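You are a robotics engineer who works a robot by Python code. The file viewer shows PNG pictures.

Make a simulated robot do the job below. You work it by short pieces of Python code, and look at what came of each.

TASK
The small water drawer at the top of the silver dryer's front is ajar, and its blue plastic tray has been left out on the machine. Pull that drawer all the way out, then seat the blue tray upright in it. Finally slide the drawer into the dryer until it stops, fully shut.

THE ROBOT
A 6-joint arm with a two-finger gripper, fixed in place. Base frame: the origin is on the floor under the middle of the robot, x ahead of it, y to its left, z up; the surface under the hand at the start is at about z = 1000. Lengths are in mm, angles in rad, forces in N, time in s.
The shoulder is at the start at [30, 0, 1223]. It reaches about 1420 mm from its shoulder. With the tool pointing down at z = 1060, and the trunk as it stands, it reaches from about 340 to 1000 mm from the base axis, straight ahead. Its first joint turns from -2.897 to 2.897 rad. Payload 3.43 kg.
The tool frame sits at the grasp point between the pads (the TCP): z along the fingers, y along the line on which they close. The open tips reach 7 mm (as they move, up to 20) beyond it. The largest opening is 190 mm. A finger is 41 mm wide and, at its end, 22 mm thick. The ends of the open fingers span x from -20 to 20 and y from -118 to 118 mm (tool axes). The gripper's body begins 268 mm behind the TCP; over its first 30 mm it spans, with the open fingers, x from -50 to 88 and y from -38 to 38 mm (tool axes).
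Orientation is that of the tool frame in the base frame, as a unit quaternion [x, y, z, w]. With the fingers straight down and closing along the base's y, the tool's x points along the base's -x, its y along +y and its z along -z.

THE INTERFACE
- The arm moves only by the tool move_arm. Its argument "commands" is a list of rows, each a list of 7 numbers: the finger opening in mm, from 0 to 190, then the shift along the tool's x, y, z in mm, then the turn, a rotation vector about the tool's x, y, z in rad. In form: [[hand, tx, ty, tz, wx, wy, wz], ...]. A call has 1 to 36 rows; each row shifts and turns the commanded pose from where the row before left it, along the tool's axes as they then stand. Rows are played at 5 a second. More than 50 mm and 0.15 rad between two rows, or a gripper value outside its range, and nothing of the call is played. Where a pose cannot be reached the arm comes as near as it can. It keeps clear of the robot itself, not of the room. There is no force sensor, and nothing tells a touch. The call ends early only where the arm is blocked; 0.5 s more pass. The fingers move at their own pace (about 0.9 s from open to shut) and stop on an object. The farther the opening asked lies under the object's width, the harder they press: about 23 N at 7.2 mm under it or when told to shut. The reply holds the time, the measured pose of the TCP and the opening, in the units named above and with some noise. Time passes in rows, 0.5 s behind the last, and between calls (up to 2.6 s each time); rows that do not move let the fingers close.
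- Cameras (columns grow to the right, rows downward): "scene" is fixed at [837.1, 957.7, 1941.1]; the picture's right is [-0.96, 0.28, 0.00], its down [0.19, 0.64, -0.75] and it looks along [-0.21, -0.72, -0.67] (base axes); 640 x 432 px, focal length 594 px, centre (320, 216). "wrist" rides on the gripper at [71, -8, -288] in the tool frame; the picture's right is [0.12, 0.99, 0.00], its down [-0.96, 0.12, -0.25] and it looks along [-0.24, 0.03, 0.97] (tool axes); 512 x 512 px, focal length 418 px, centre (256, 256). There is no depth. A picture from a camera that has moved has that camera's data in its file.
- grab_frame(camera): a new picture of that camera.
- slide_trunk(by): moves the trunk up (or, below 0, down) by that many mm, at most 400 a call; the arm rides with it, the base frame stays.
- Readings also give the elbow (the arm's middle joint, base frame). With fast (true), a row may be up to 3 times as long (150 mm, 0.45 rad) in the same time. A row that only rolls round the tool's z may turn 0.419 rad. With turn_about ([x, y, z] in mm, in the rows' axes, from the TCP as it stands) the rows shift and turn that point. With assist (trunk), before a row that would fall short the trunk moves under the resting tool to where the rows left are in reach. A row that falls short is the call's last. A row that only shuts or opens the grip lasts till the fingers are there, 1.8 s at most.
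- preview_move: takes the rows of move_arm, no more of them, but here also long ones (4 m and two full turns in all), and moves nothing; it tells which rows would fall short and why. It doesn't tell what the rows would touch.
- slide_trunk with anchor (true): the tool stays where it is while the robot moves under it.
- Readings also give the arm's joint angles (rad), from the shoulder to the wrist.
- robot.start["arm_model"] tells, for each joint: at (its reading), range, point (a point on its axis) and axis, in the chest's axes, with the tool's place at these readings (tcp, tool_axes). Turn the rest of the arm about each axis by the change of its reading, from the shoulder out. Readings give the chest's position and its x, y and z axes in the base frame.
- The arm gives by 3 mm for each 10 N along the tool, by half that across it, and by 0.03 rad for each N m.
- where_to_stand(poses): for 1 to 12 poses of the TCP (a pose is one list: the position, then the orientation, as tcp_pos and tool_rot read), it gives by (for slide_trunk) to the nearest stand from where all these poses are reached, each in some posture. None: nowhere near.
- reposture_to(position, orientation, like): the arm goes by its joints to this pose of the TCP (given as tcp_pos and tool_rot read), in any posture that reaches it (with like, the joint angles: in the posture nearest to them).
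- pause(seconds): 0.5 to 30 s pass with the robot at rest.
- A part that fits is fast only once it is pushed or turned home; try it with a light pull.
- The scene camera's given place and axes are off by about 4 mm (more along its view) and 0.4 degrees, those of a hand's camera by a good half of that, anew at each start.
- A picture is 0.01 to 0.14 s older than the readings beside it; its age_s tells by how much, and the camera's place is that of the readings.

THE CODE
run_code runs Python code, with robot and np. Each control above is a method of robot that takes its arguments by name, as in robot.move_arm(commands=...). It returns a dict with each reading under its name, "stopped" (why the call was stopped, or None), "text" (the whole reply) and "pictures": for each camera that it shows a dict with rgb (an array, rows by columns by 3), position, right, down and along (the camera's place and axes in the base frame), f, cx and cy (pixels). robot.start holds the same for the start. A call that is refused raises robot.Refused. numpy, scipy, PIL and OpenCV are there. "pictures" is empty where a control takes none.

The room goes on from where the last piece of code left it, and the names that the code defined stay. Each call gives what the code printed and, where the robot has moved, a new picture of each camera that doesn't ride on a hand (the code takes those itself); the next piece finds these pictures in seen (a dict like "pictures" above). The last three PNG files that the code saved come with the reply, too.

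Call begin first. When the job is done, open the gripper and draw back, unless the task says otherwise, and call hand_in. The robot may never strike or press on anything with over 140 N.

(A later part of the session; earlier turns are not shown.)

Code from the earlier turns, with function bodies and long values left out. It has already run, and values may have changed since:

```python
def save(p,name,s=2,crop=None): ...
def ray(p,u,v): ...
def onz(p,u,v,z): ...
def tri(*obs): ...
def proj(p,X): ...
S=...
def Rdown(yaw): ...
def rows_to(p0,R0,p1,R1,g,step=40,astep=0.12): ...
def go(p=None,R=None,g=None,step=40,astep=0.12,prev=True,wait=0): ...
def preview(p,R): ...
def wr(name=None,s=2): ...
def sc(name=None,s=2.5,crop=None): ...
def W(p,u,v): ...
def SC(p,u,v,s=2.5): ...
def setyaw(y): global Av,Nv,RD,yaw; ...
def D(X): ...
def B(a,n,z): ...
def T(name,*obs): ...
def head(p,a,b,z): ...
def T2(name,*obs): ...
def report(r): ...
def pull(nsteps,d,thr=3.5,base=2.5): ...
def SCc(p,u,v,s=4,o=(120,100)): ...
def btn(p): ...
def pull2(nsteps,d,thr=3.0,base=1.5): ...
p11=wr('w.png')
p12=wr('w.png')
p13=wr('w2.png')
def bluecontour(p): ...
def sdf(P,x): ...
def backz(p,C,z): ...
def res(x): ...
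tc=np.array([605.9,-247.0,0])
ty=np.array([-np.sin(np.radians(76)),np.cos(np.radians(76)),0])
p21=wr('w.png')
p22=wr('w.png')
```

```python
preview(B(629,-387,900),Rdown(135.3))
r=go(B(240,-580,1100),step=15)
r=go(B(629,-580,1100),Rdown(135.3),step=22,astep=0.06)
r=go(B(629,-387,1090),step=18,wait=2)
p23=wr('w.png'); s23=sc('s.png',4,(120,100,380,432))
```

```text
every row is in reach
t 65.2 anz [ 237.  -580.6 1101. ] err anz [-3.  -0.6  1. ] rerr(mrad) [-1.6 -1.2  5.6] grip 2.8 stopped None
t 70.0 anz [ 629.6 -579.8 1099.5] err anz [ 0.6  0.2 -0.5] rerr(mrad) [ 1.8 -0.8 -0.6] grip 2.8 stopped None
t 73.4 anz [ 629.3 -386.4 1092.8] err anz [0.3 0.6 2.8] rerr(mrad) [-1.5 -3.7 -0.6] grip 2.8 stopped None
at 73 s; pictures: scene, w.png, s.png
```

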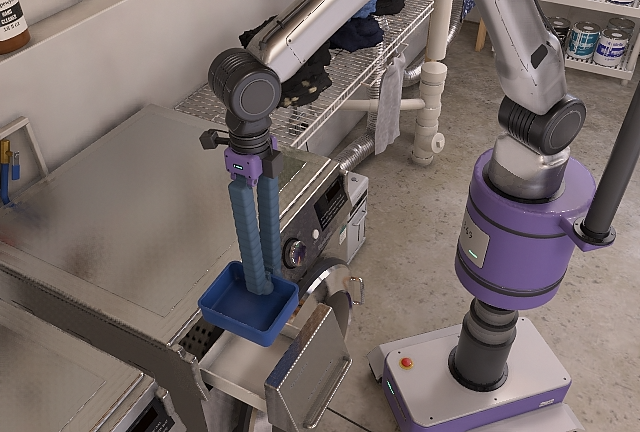

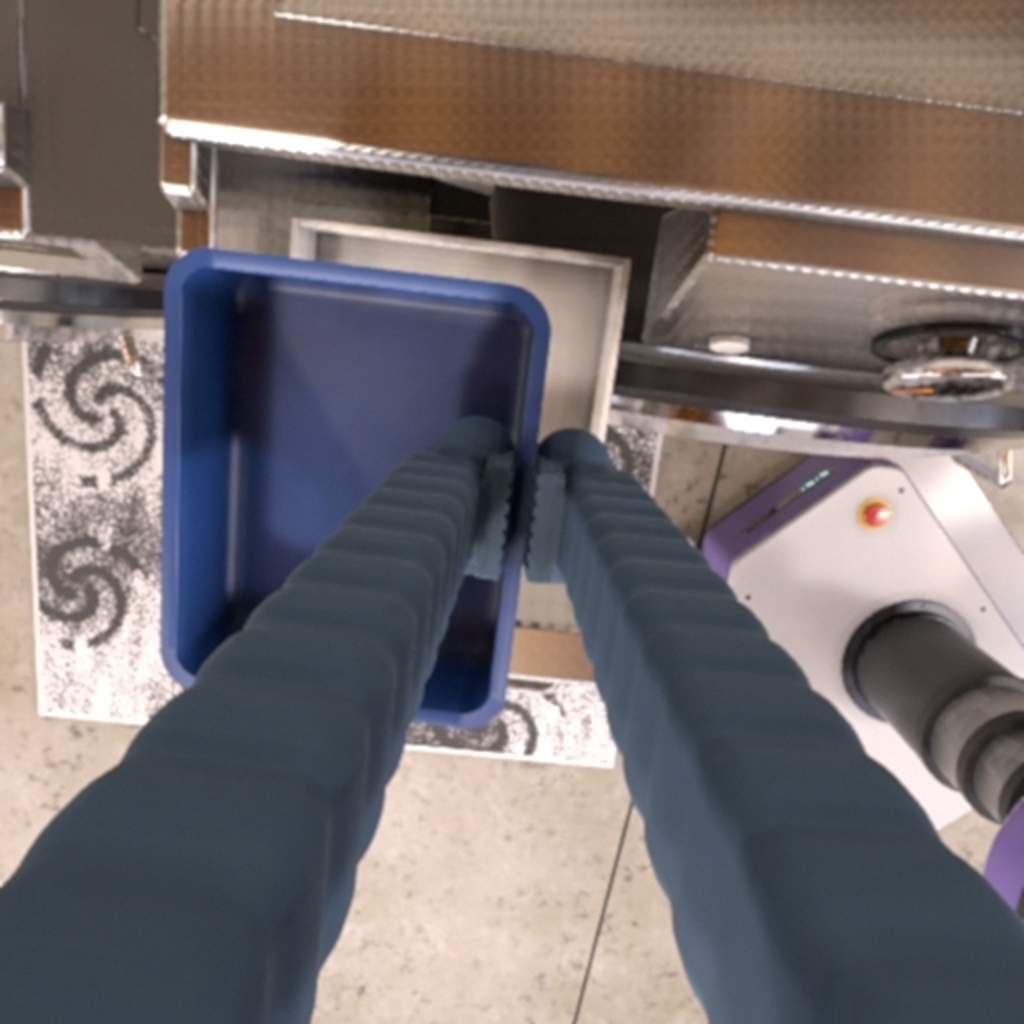

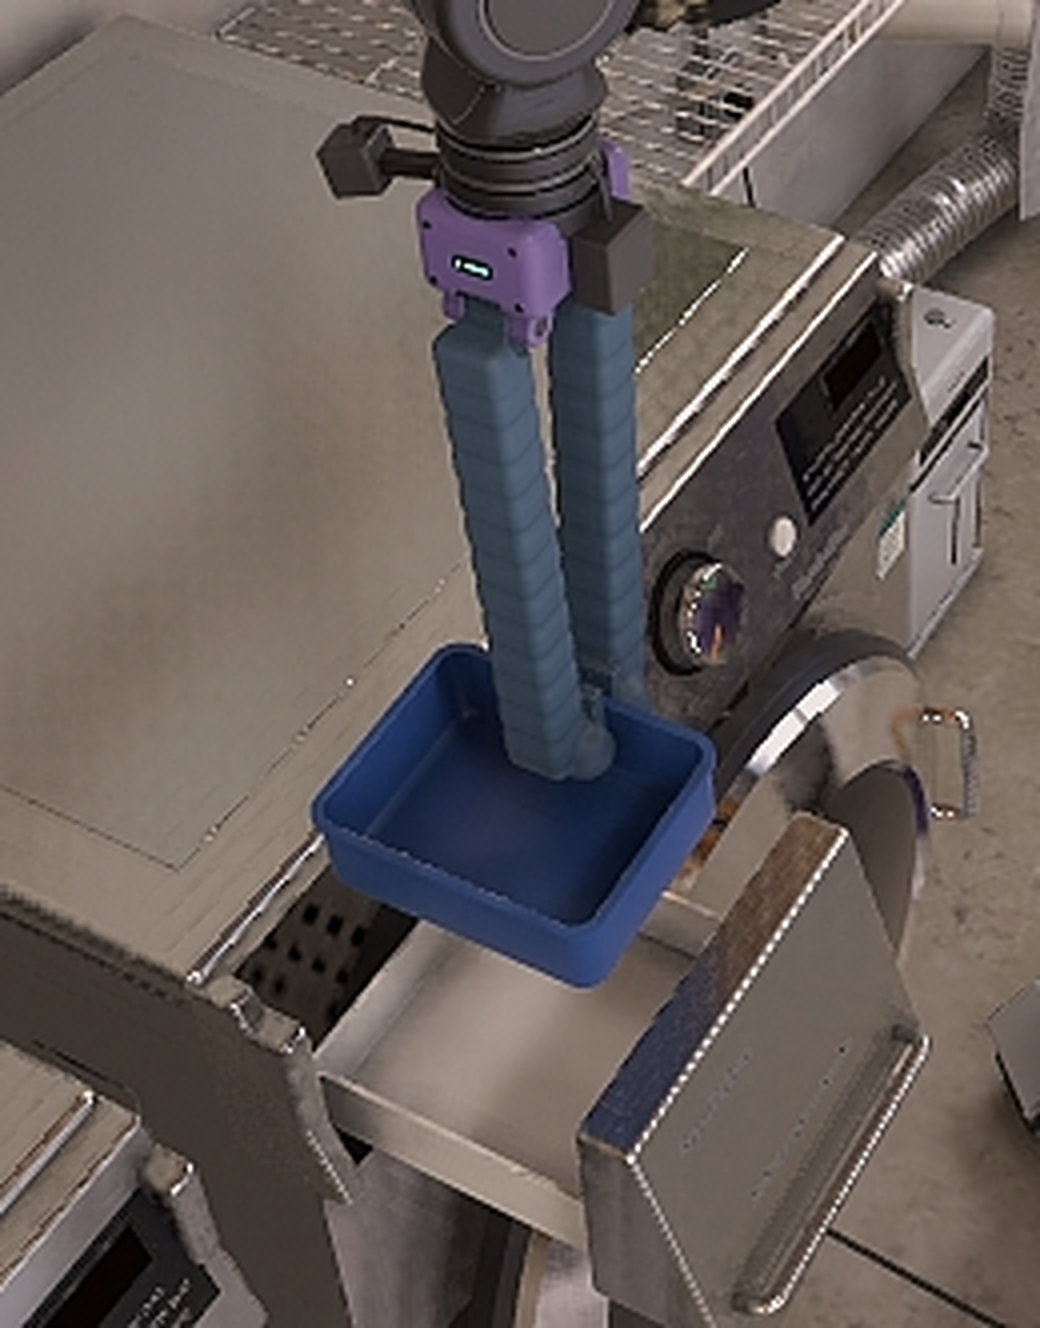

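```python
zt=r['tcp_pos'][2]
for n_,u,v,z in [('drawer back +a outer',292,218,900),('drawer back -a outer',630,259,900),('-a wall outer',606,440,900),('panel back',540,629,990),('panel front',540,677,990)]: print(n_,D(onz(*W(p23,u,v),z)))
for n_,u,v,z in [('tray back',230,251,zt+10),('tray back',500,283,zt+13),('tray +a',164,300,zt+9),('tray +a',162,640,zt+9),('tray -a',550,330,zt+13),('tray -a',505,690,zt+13),('tray front',455,726,zt+13)]: print(n_,D(onz(*W(p23,u,v),z)))
T2('back -a',W(p11,54,198),W(p12,128,214),W(p13,361,245),W(p23,630,259))
T2('back +a',W(p11,62,620),W(p12,128,573),W(p13,338,567),W(p23,292,218))
r=go(B(629,-387,1040),step=12,wait=1)
p24=wr('w.png'); s24=sc('s.png',4,(120,100,380,432))
```

```text
drawer back +a outer [ 759.6 -483.   900. ]
drawer back -a outer [ 575.4 -483.5  900. ]
-a wall outer [ 573.9 -383.2  900. ]
panel back [ 604.6 -299.6  990. ]
panel front [ 601.3 -273.9  990. ]
tray back [ 726.3 -459.8 1102.8]
tray back [ 641.3 -460.1 1105.8]
tray +a [ 747.  -442.4 1101.8]
tray +a [ 746.1 -325.3 1101.8]
tray -a [ 624.  -447.7 1105.8]
tray -a [ 623.8 -322.3 1105.8]
tray front [ 639.9 -306.2 1105.8]
back -a anz [ 575.3 -482.3  893.6] res [1.8 0.7 2.  1.7]
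back +a anz [ 762.1 -481.8  893.6] res [1.6 0.9 1.4 1.7]
t 74.7 anz [ 628.4 -387.3 1040.8] err anz [-0.6 -0.3  0.8] rerr(mrad) [-1.8  0.8 -0.6] grip 2.8 stopped None
at 75 s; pictures: scene, w.png, s.png
```

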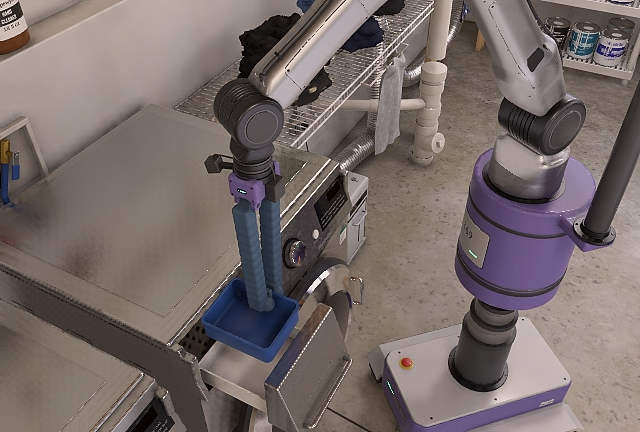

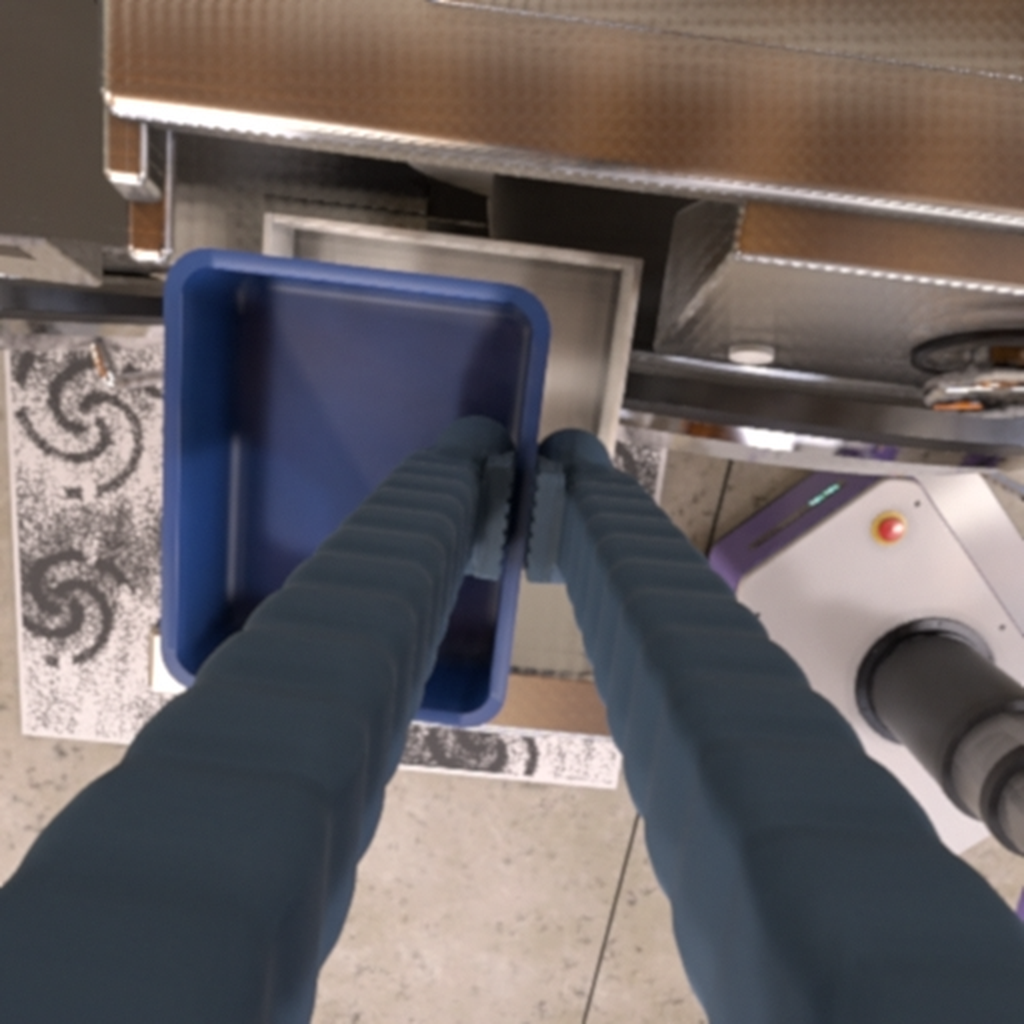

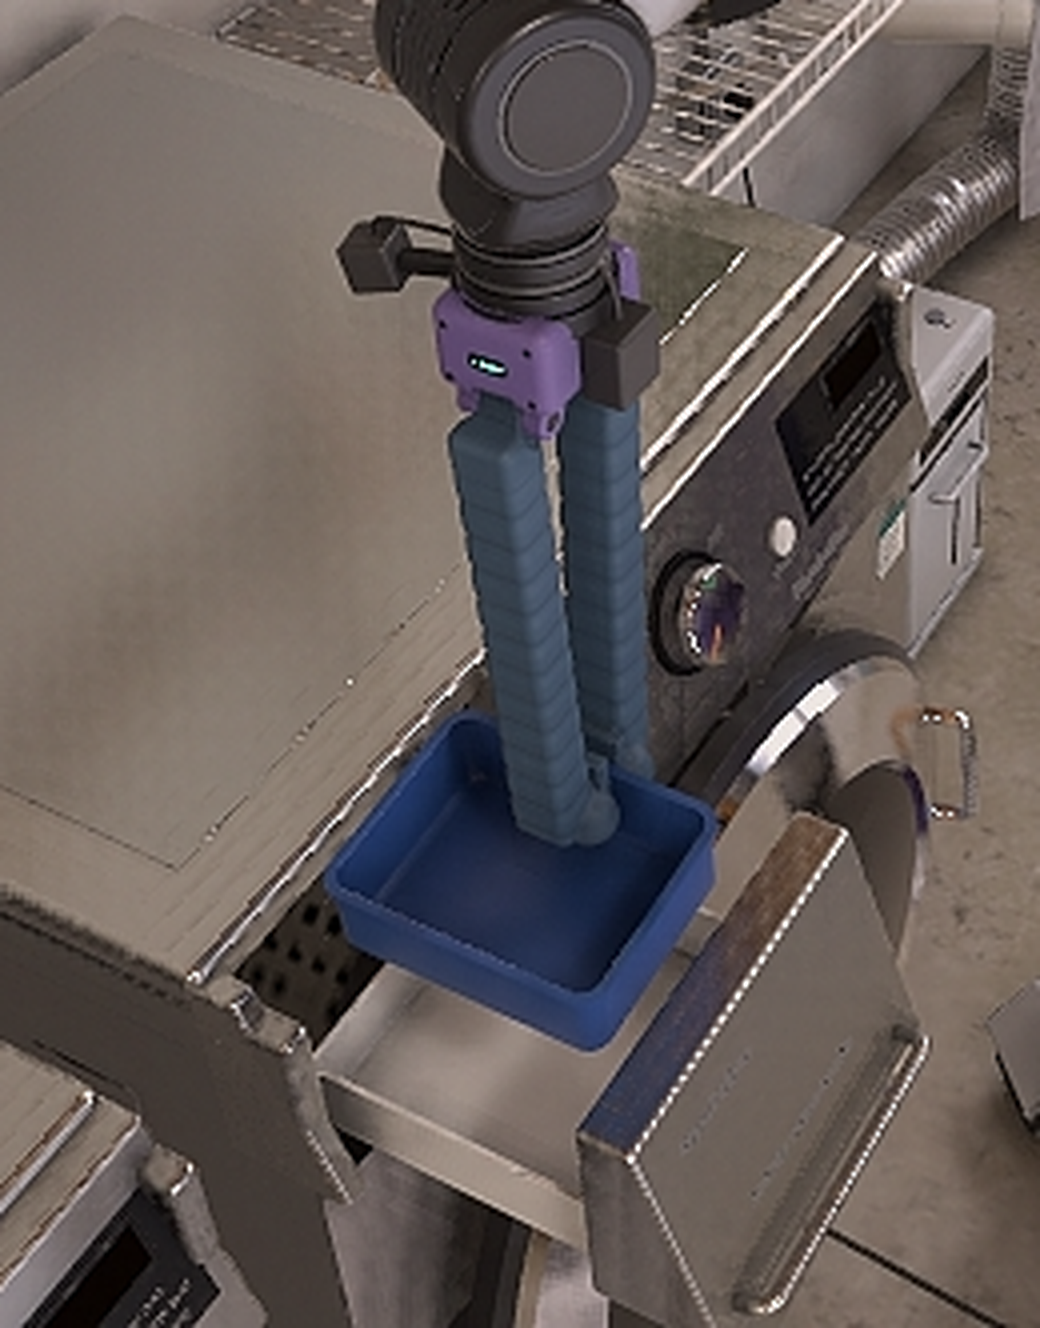

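```python
r=go(B(630,-392,1035),step=5)
r=go(B(630,-392,985),step=10,wait=1)
p25=wr('w0.png')
r=go(B(630,-392,950),step=8,wait=1)
p26=wr('w.png'); s26=sc('s.png',6,(180,270,360,432))
```

```text
t 75.4 anz [ 630.  -393.1 1034.7] err anz [-0.  -1.1 -0.3] rerr(mrad) [-4.5 -0.3 -0.6] grip 2.8 stopped None
t 76.8 anz [ 631.  -392.   986.8] err anz [ 1.  -0.   1.8] rerr(mrad) [-1.8  0.8 -0.6] grip 2.8 stopped None
t 78.1 anz [ 628.9 -391.   951.4] err anz [-1.1  1.   1.4] rerr(mrad) [-1.8  0.8 -0.6] grip 2.8 stopped None
at 78 s; pictures: scene, w0.png, w.png, s.png
```

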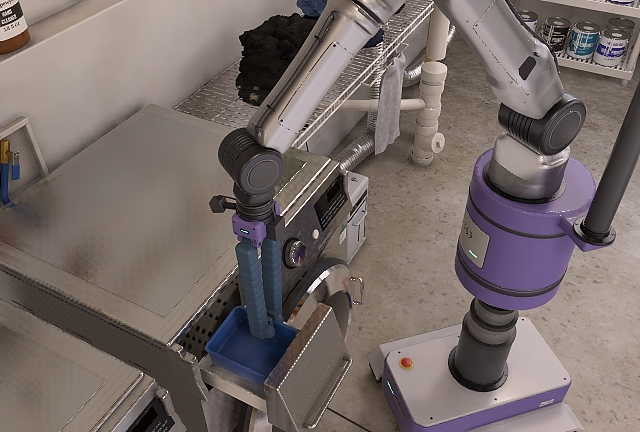

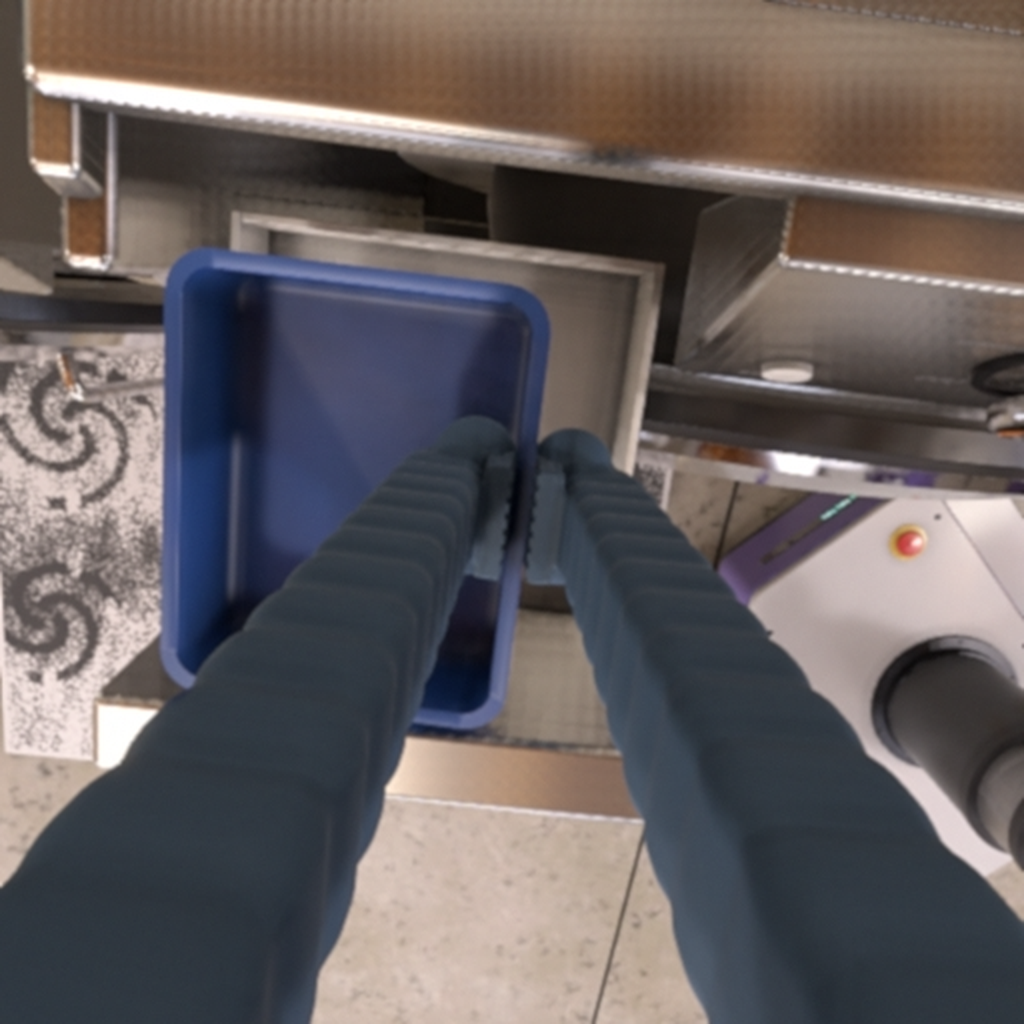

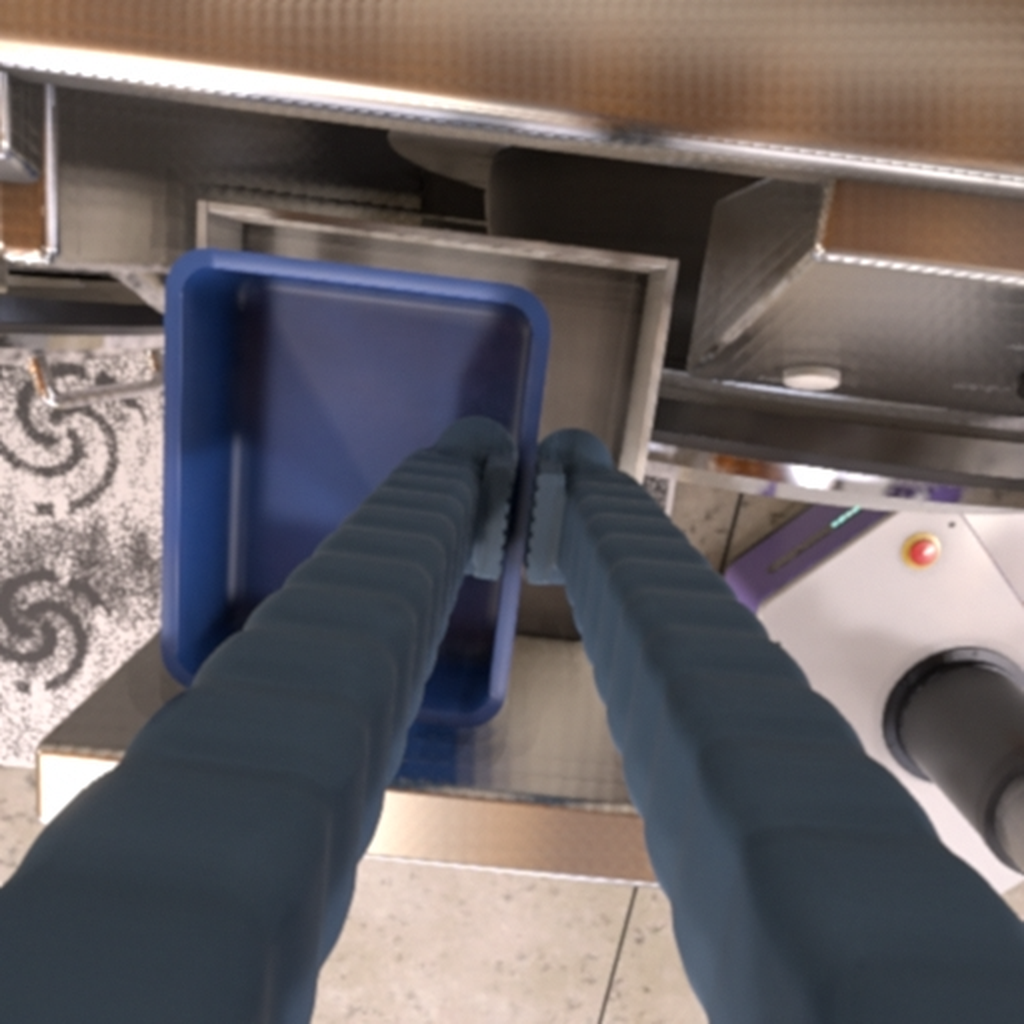

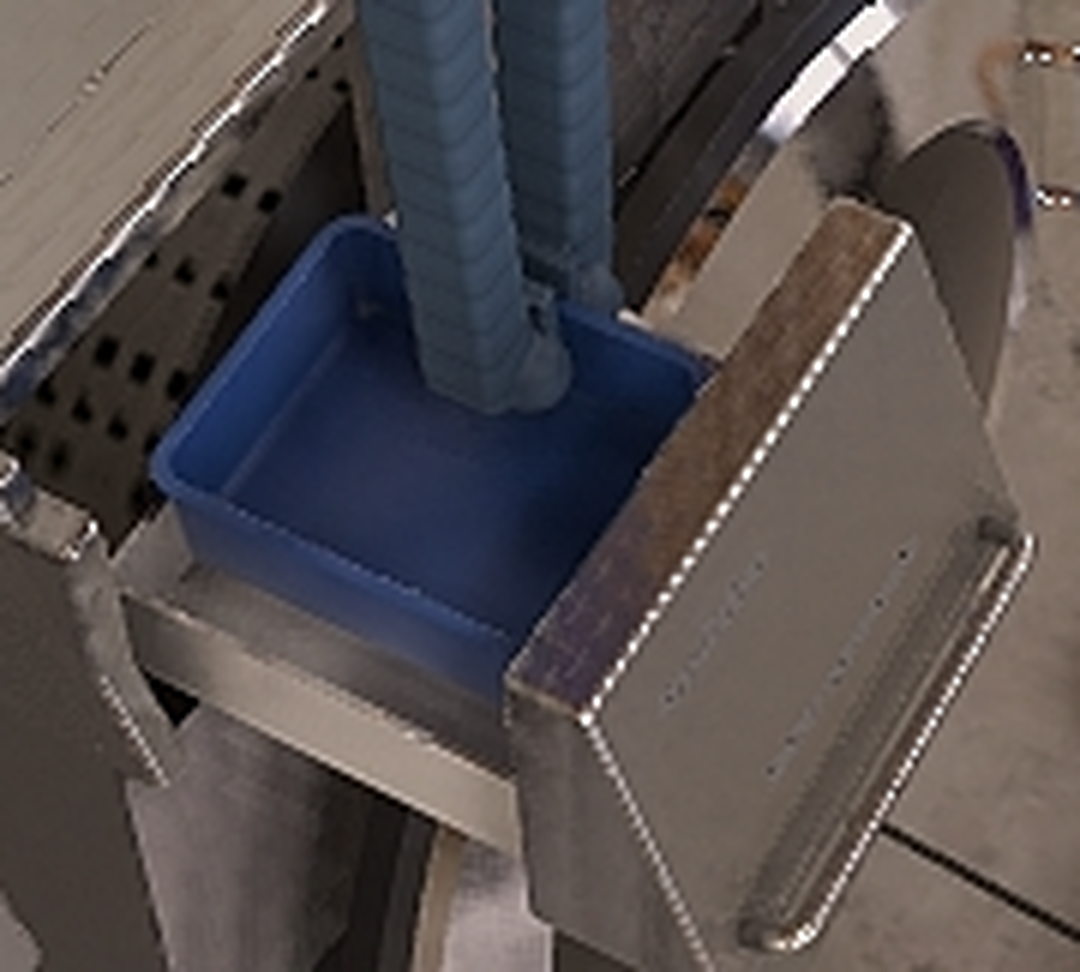

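```python
T2('back -a',W(p11,54,198),W(p13,361,245),W(p23,630,259),W(p24,642,259),W(p25,664,265),W(p26,678,259))
T2('floor -a',W(p11,113,222),W(p13,381,262),W(p24,618,272),W(p25,636,277),W(p26,645,273))
def trayfeat(p):
    im=p['rgb'].astype(float)
    prof=im[225:262,105:130].mean((0,2)); k=prof.argmax(); w=np.clip(prof-prof.max()*0.85,0,None)
    hl=105+(w*np.arange(len(w))).sum()/w.sum()
    b=(im[...,2]-im[...,0])[200:260,70:95].mean(0); gd=np.diff(b); w=np.clip(gd-gd.max()*.3,0,None); e=70.5+(w*np.arange(len(w))).sum()/w.sum()
    return round(hl,2),round(e,2)
print([trayfeat(p) for p in (p21,p22,p23,p25,p26)])
for z in (935,922,914,909):
    r=go(B(630,-392,z),step=4,wait=1); pp=wr(); print(trayfeat(pp))
p27=wr('w.png'); s27=sc('s.png',6,(180,270,360,432))
```

```text
back -a anz [ 574.6 -484.1  891.5] res [2.2 3.3 0.3 1.8 1.7 1.1]
floor -a anz [ 580.5 -479.   849.2] res [1.7 3.7 1.5 2.1 1.2]
[(np.float64(113.32), np.float64(77.83)), (np.float64(113.18), np.float64(79.25)), (np.float64(116.53), np.float64(81.1)), (np.float64(117.01), np.float64(81.42)), (np.float64(117.13), np.float64(81.41))]
t 79.2 anz [ 629.5 -391.3  936.4] err anz [-0.5  0.7  1.4] rerr(mrad) [-1.8  0.8 -0.6] grip 2.8 stopped None
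(np.float64(117.21), np.float64(81.46))
t 80.3 anz [ 631.  -390.7  923.2] err anz [1.  1.3 1.2] rerr(mrad) [-1.8  0.8 -0.6] grip 2.8 stopped None
(np.float64(117.38), np.float64(81.57))
t 81.1 anz [ 630.  -391.7  914.2] err anz [0.  0.3 0.2] rerr(mrad) [-1.8  0.8 -0.6] grip 2.8 stopped None
(np.float64(117.53), np.float64(81.59))
t 81.8 anz [ 629.7 -392.9  910.3] err anz [-0.3 -0.9  1.3] rerr(mrad) [-1.1  2.6 -0.6] grip 2.8 stopped None
(np.float64(117.56), np.float64(80.74))
at 82 s; pictures: scene, w.png, s.png
```

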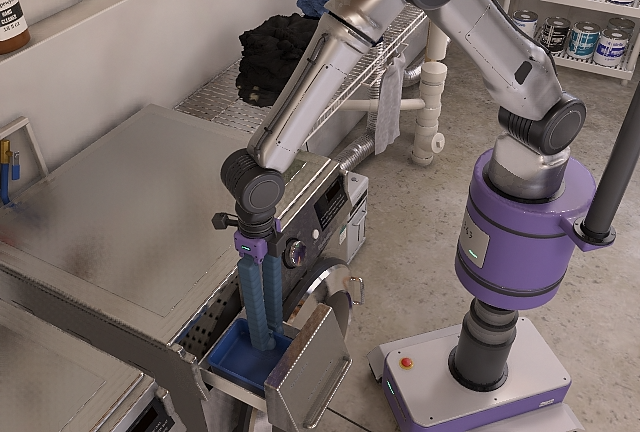

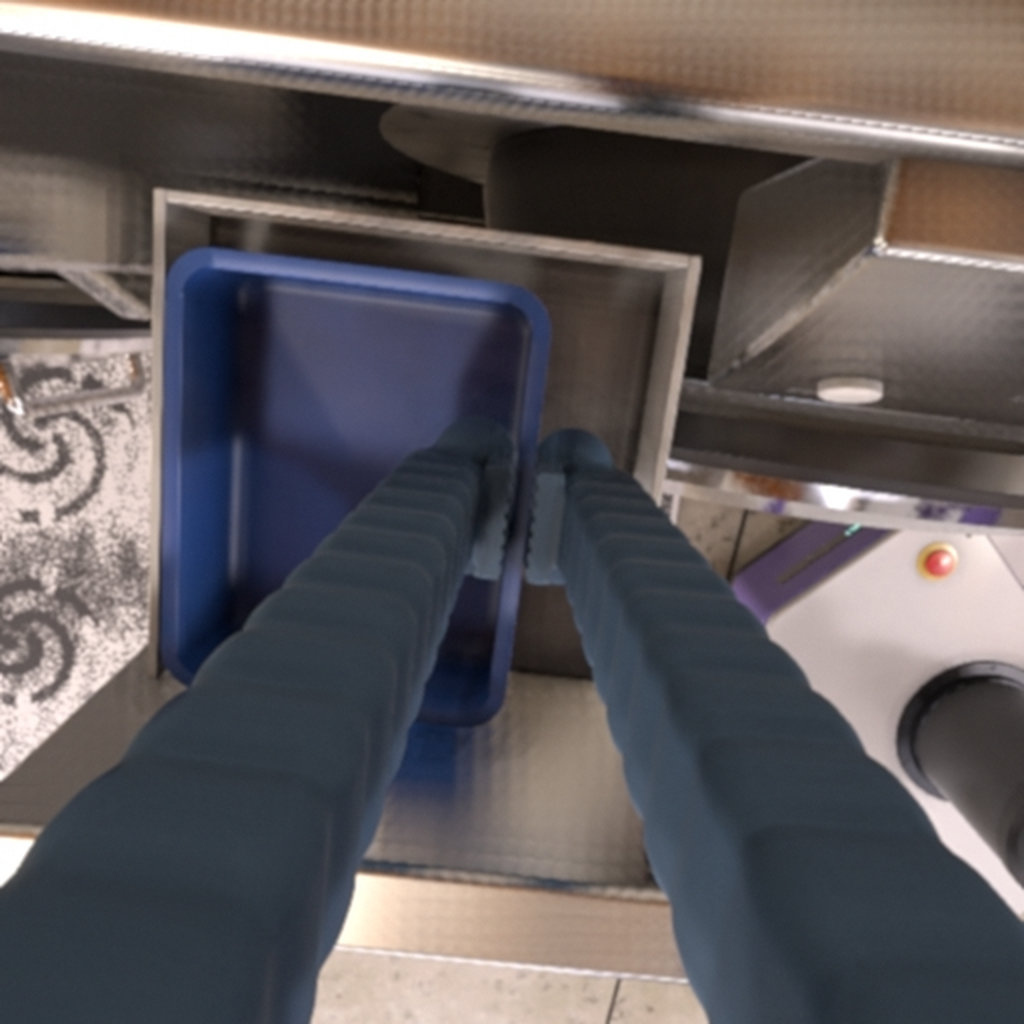

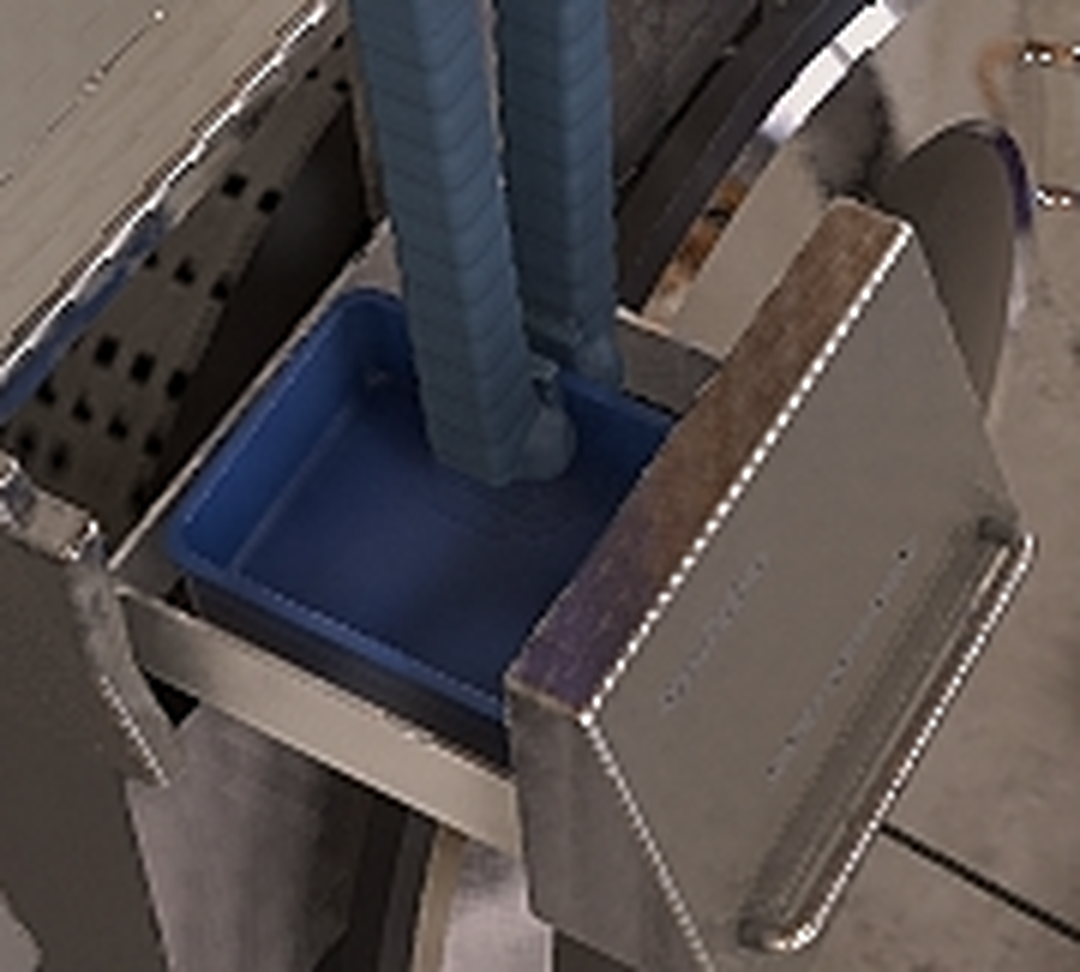

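```python
r=go(B(625,-392,909),step=3,wait=1)
for z in np.arange(906,880,-3.):
    r=go(B(625,-392,z),step=2,wait=1); pp=wr(); tf=trayfeat(pp); print(z,tf)
    if tf[0]<114.6 or r['tcp_pos'][2]-z>4: break
p28=wr('w.png'); s28=sc('s.png',6,(180,270,360,432))
```

```text
t 82.4 anz [ 624.6 -391.6  909.5] err anz [-0.4  0.4  0.5] rerr(mrad) [-1.1  2.6 -0.6] grip 2.8 stopped None
t 83.1 anz [ 626.5 -393.7  907.8] err anz [ 1.5 -1.7  1.8] rerr(mrad) [-1.8  0.8 -0.6] grip 2.8 stopped None
906.0 (np.float64(117.74), np.float64(80.29))
t 83.8 anz [ 625.4 -393.1  903.7] err anz [ 0.4 -1.1  0.7] rerr(mrad) [-2.9  3.4 -0.6] grip 2.8 stopped None
903.0 (np.float64(117.81), np.float64(80.48))
t 84.5 anz [ 625.7 -393.2  901.2] err anz [ 0.7 -1.2  1.2] rerr(mrad) [-1.1  2.6 -0.6] grip 2.8 stopped None
900.0 (np.float64(116.91), np.float64(80.39))
t 85.2 anz [ 624.8 -392.7  897.7] err anz [-0.2 -0.7  0.7] rerr(mrad) [-1.1  2.6 -0.6] grip 2.8 stopped None
897.0 (np.float64(115.03), np.float64(79.22))
t 85.9 anz [ 622.9 -391.8  894.7] err anz [-2.1  0.2  0.7] rerr(mrad) [ 1.5  3.7 -0.6] grip 2.8 stopped None
894.0 (np.float64(112.95), np.float64(77.81))
at 86 s; pictures: scene, w.png, s.png
```

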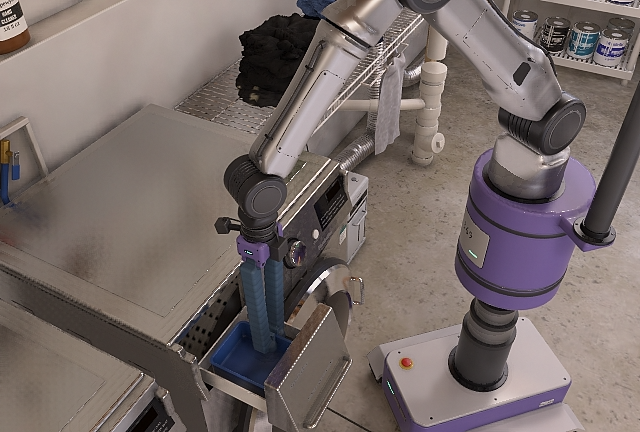

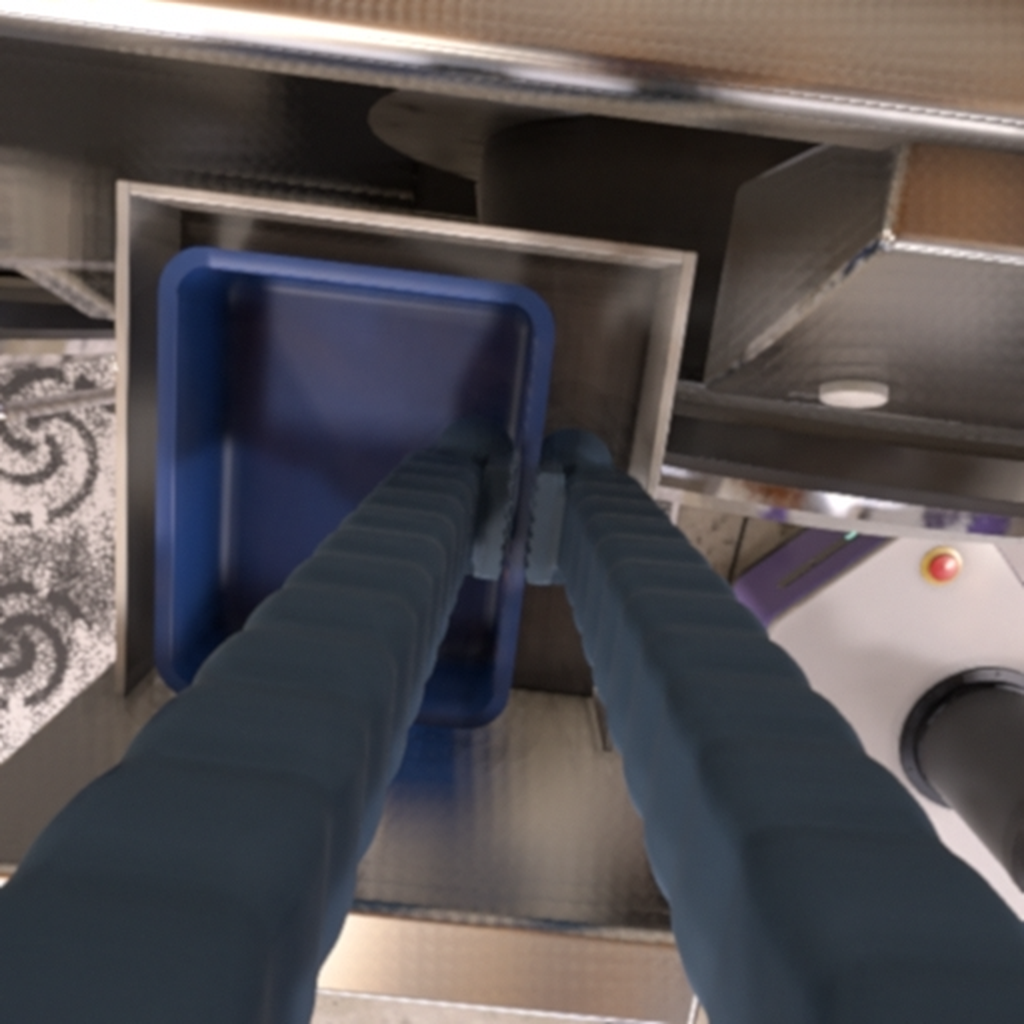

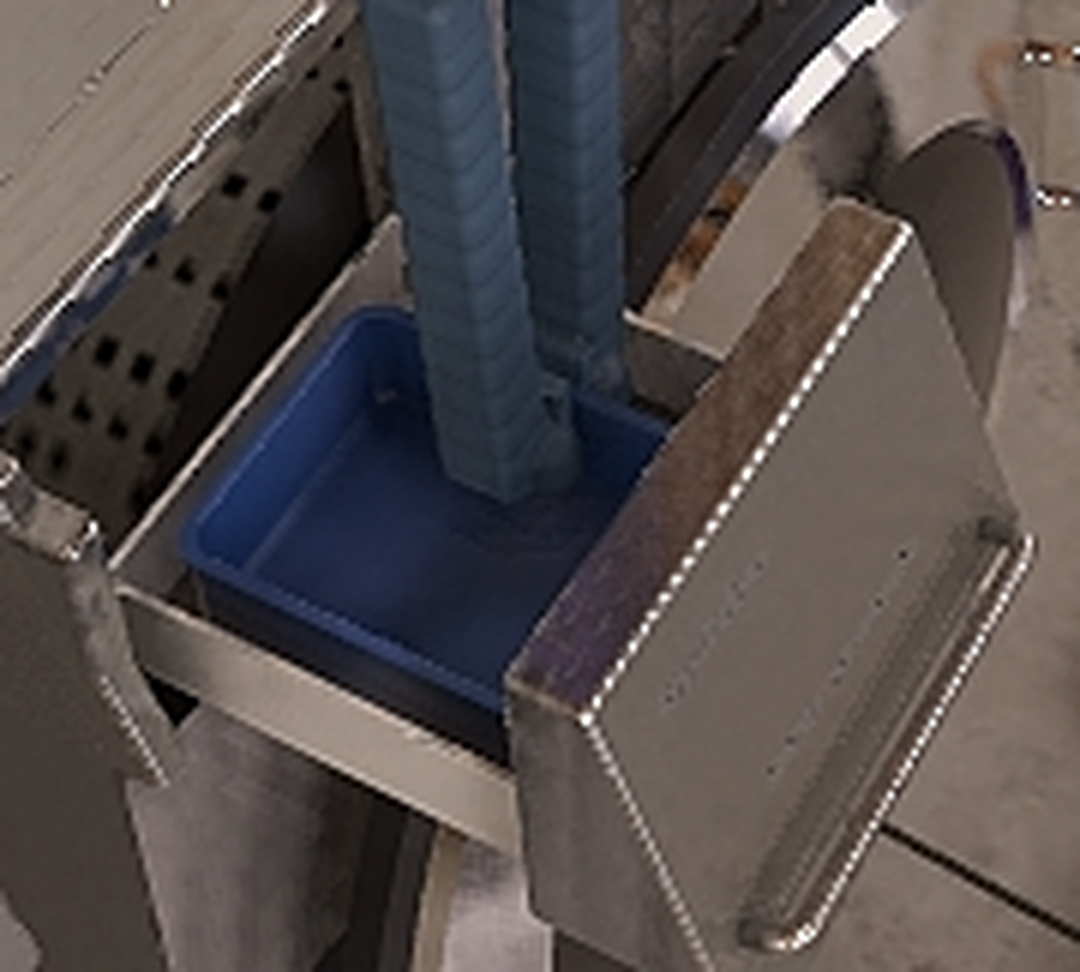

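```python
r=go(g=8,wait=1)
r=go(g=14,wait=2)
p29=wr('w0.png'); print(trayfeat(p29))
r=go(B(624,-392,915),step=4,wait=1)
r=go(B(624,-392,945),step=6,wait=1)
p30=wr('w.png'); s30=sc('s.png',6,(180,270,360,432))
```

```text
t 86.5 anz [ 624.9 -393.1  893.4] err anz [-0.1 -1.1 -0.6] rerr(mrad) [ 0.8  1.8 -0.6] grip 8.1 stopped None
t 87.5 anz [ 625.2 -392.9  893.2] err anz [ 0.2 -0.9 -0.8] rerr(mrad) [ 0.8  1.8 -0.6] grip 14.2 stopped None
(np.float64(113.19), np.float64(78.34))
t 89.2 anz [ 622.9 -391.6  914.5] err anz [-1.1  0.4 -0.5] rerr(mrad) [ 0.8  1.8 -0.6] grip 14.2 stopped None
t 90.9 anz [ 623.8 -391.7  946.3] err anz [-0.2  0.3  1.3] rerr(mrad) [ 0.8  1.8 -0.6] grip 14.2 stopped None
at 91 s; pictures: scene, w0.png, w.png, s.png
```

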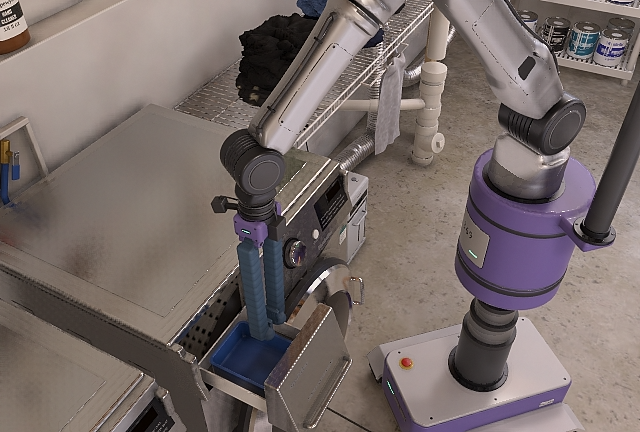

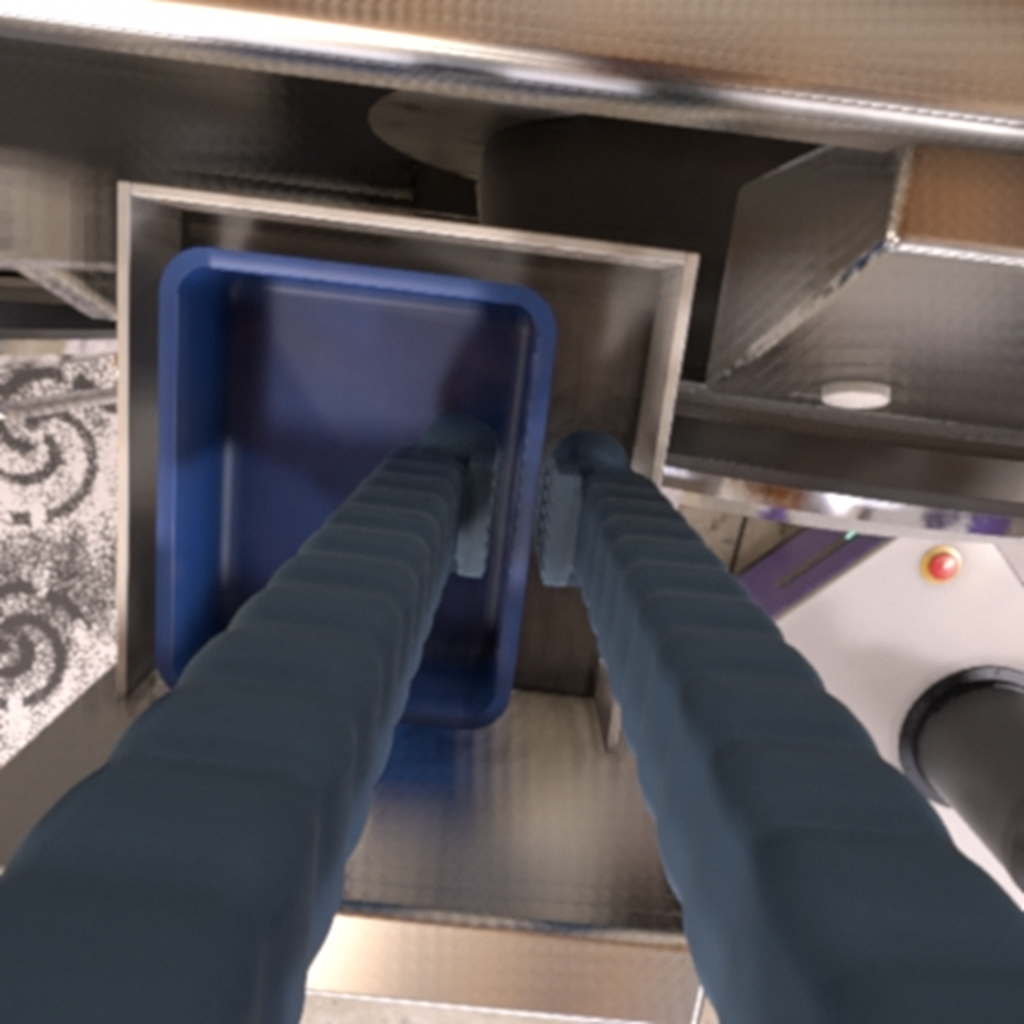

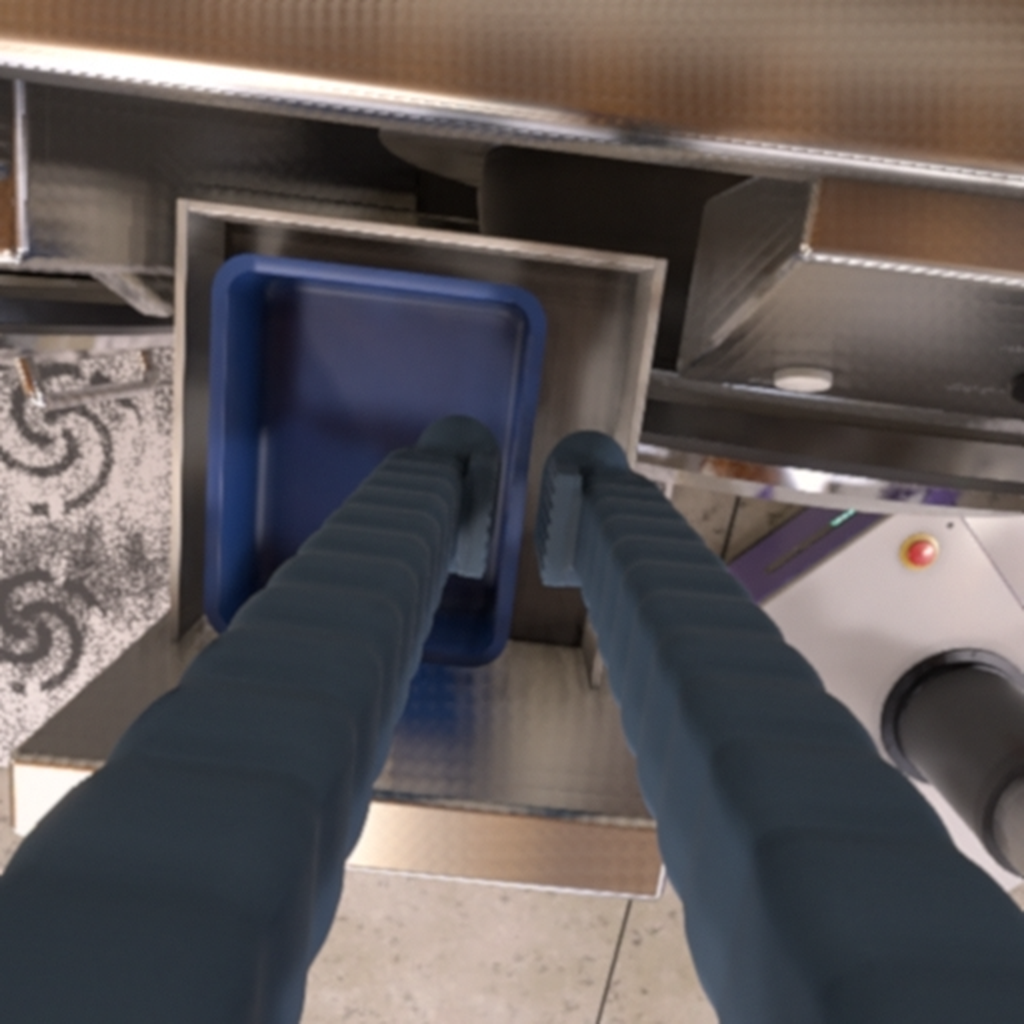

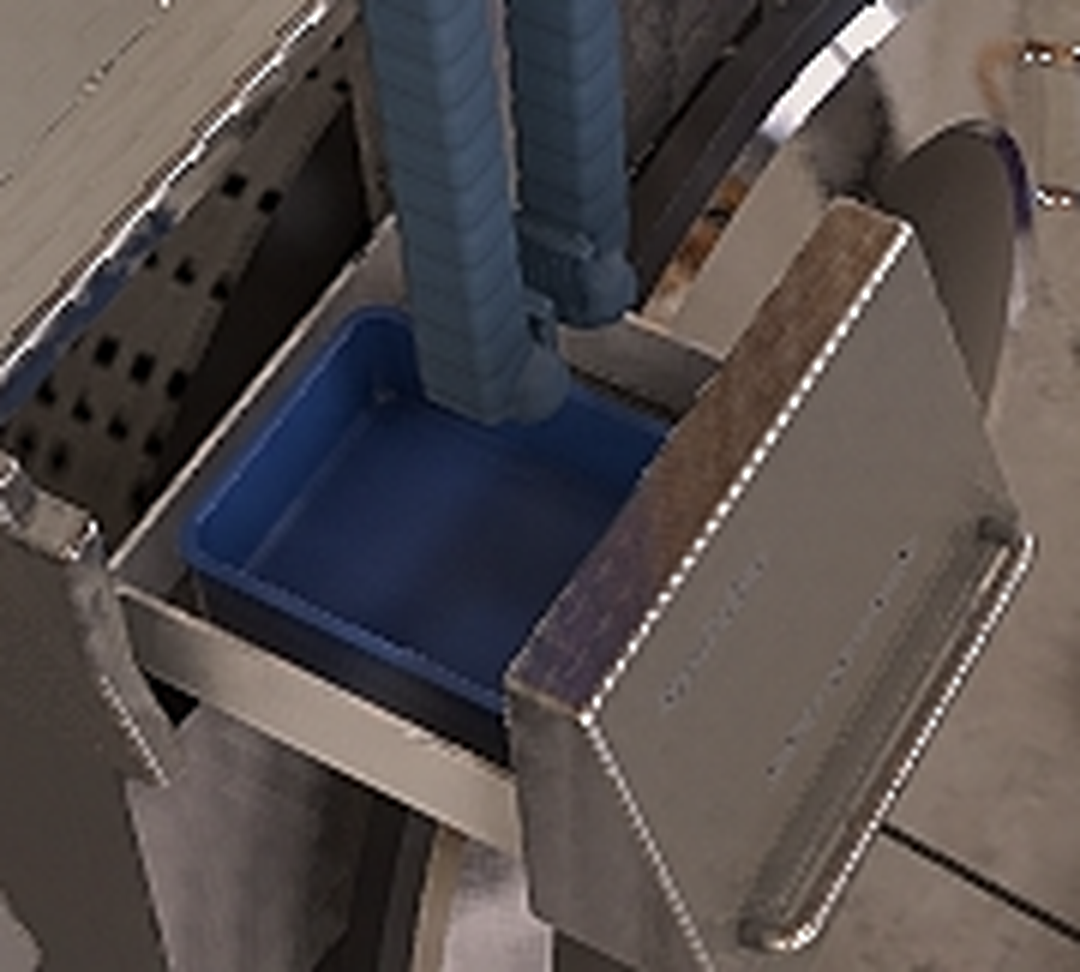

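```python
r=go(B(680,-390,945),g=0,step=15,wait=1)
r=go(B(680,-390,903),step=8,wait=1)
r=go(B(664,-390,903),step=4,wait=1)
p31=wr('w0.png')
r=go(B(651,-390,903),step=2,wait=1)
p32=wr('w.png'); s32=sc('s.png',6,(180,270,360,432))
```

```text
t 92.2 anz [ 679.9 -389.6  945.6] err anz [-0.1  0.4  0.6] rerr(mrad) [-2.6 -1.1 -2.4] grip 0.1 stopped None
t 93.7 anz [ 680.2 -390.8  904.2] err anz [ 0.2 -0.8  1.2] rerr(mrad) [-0.8 -1.9 -2.4] grip 0.1 stopped None
t 94.8 anz [ 664.5 -391.5  902.8] err anz [ 0.5 -1.5 -0.2] rerr(mrad) [-0.   0.  -2.4] grip 0.1 stopped None
t 96.5 anz [ 650.5 -390.6  903.5] err anz [-0.5 -0.6  0.5] rerr(mrad) [-1.1  2.6  1.3] grip 0.1 stopped None
at 97 s; pictures: scene, w0.png, w.png, s.png
```

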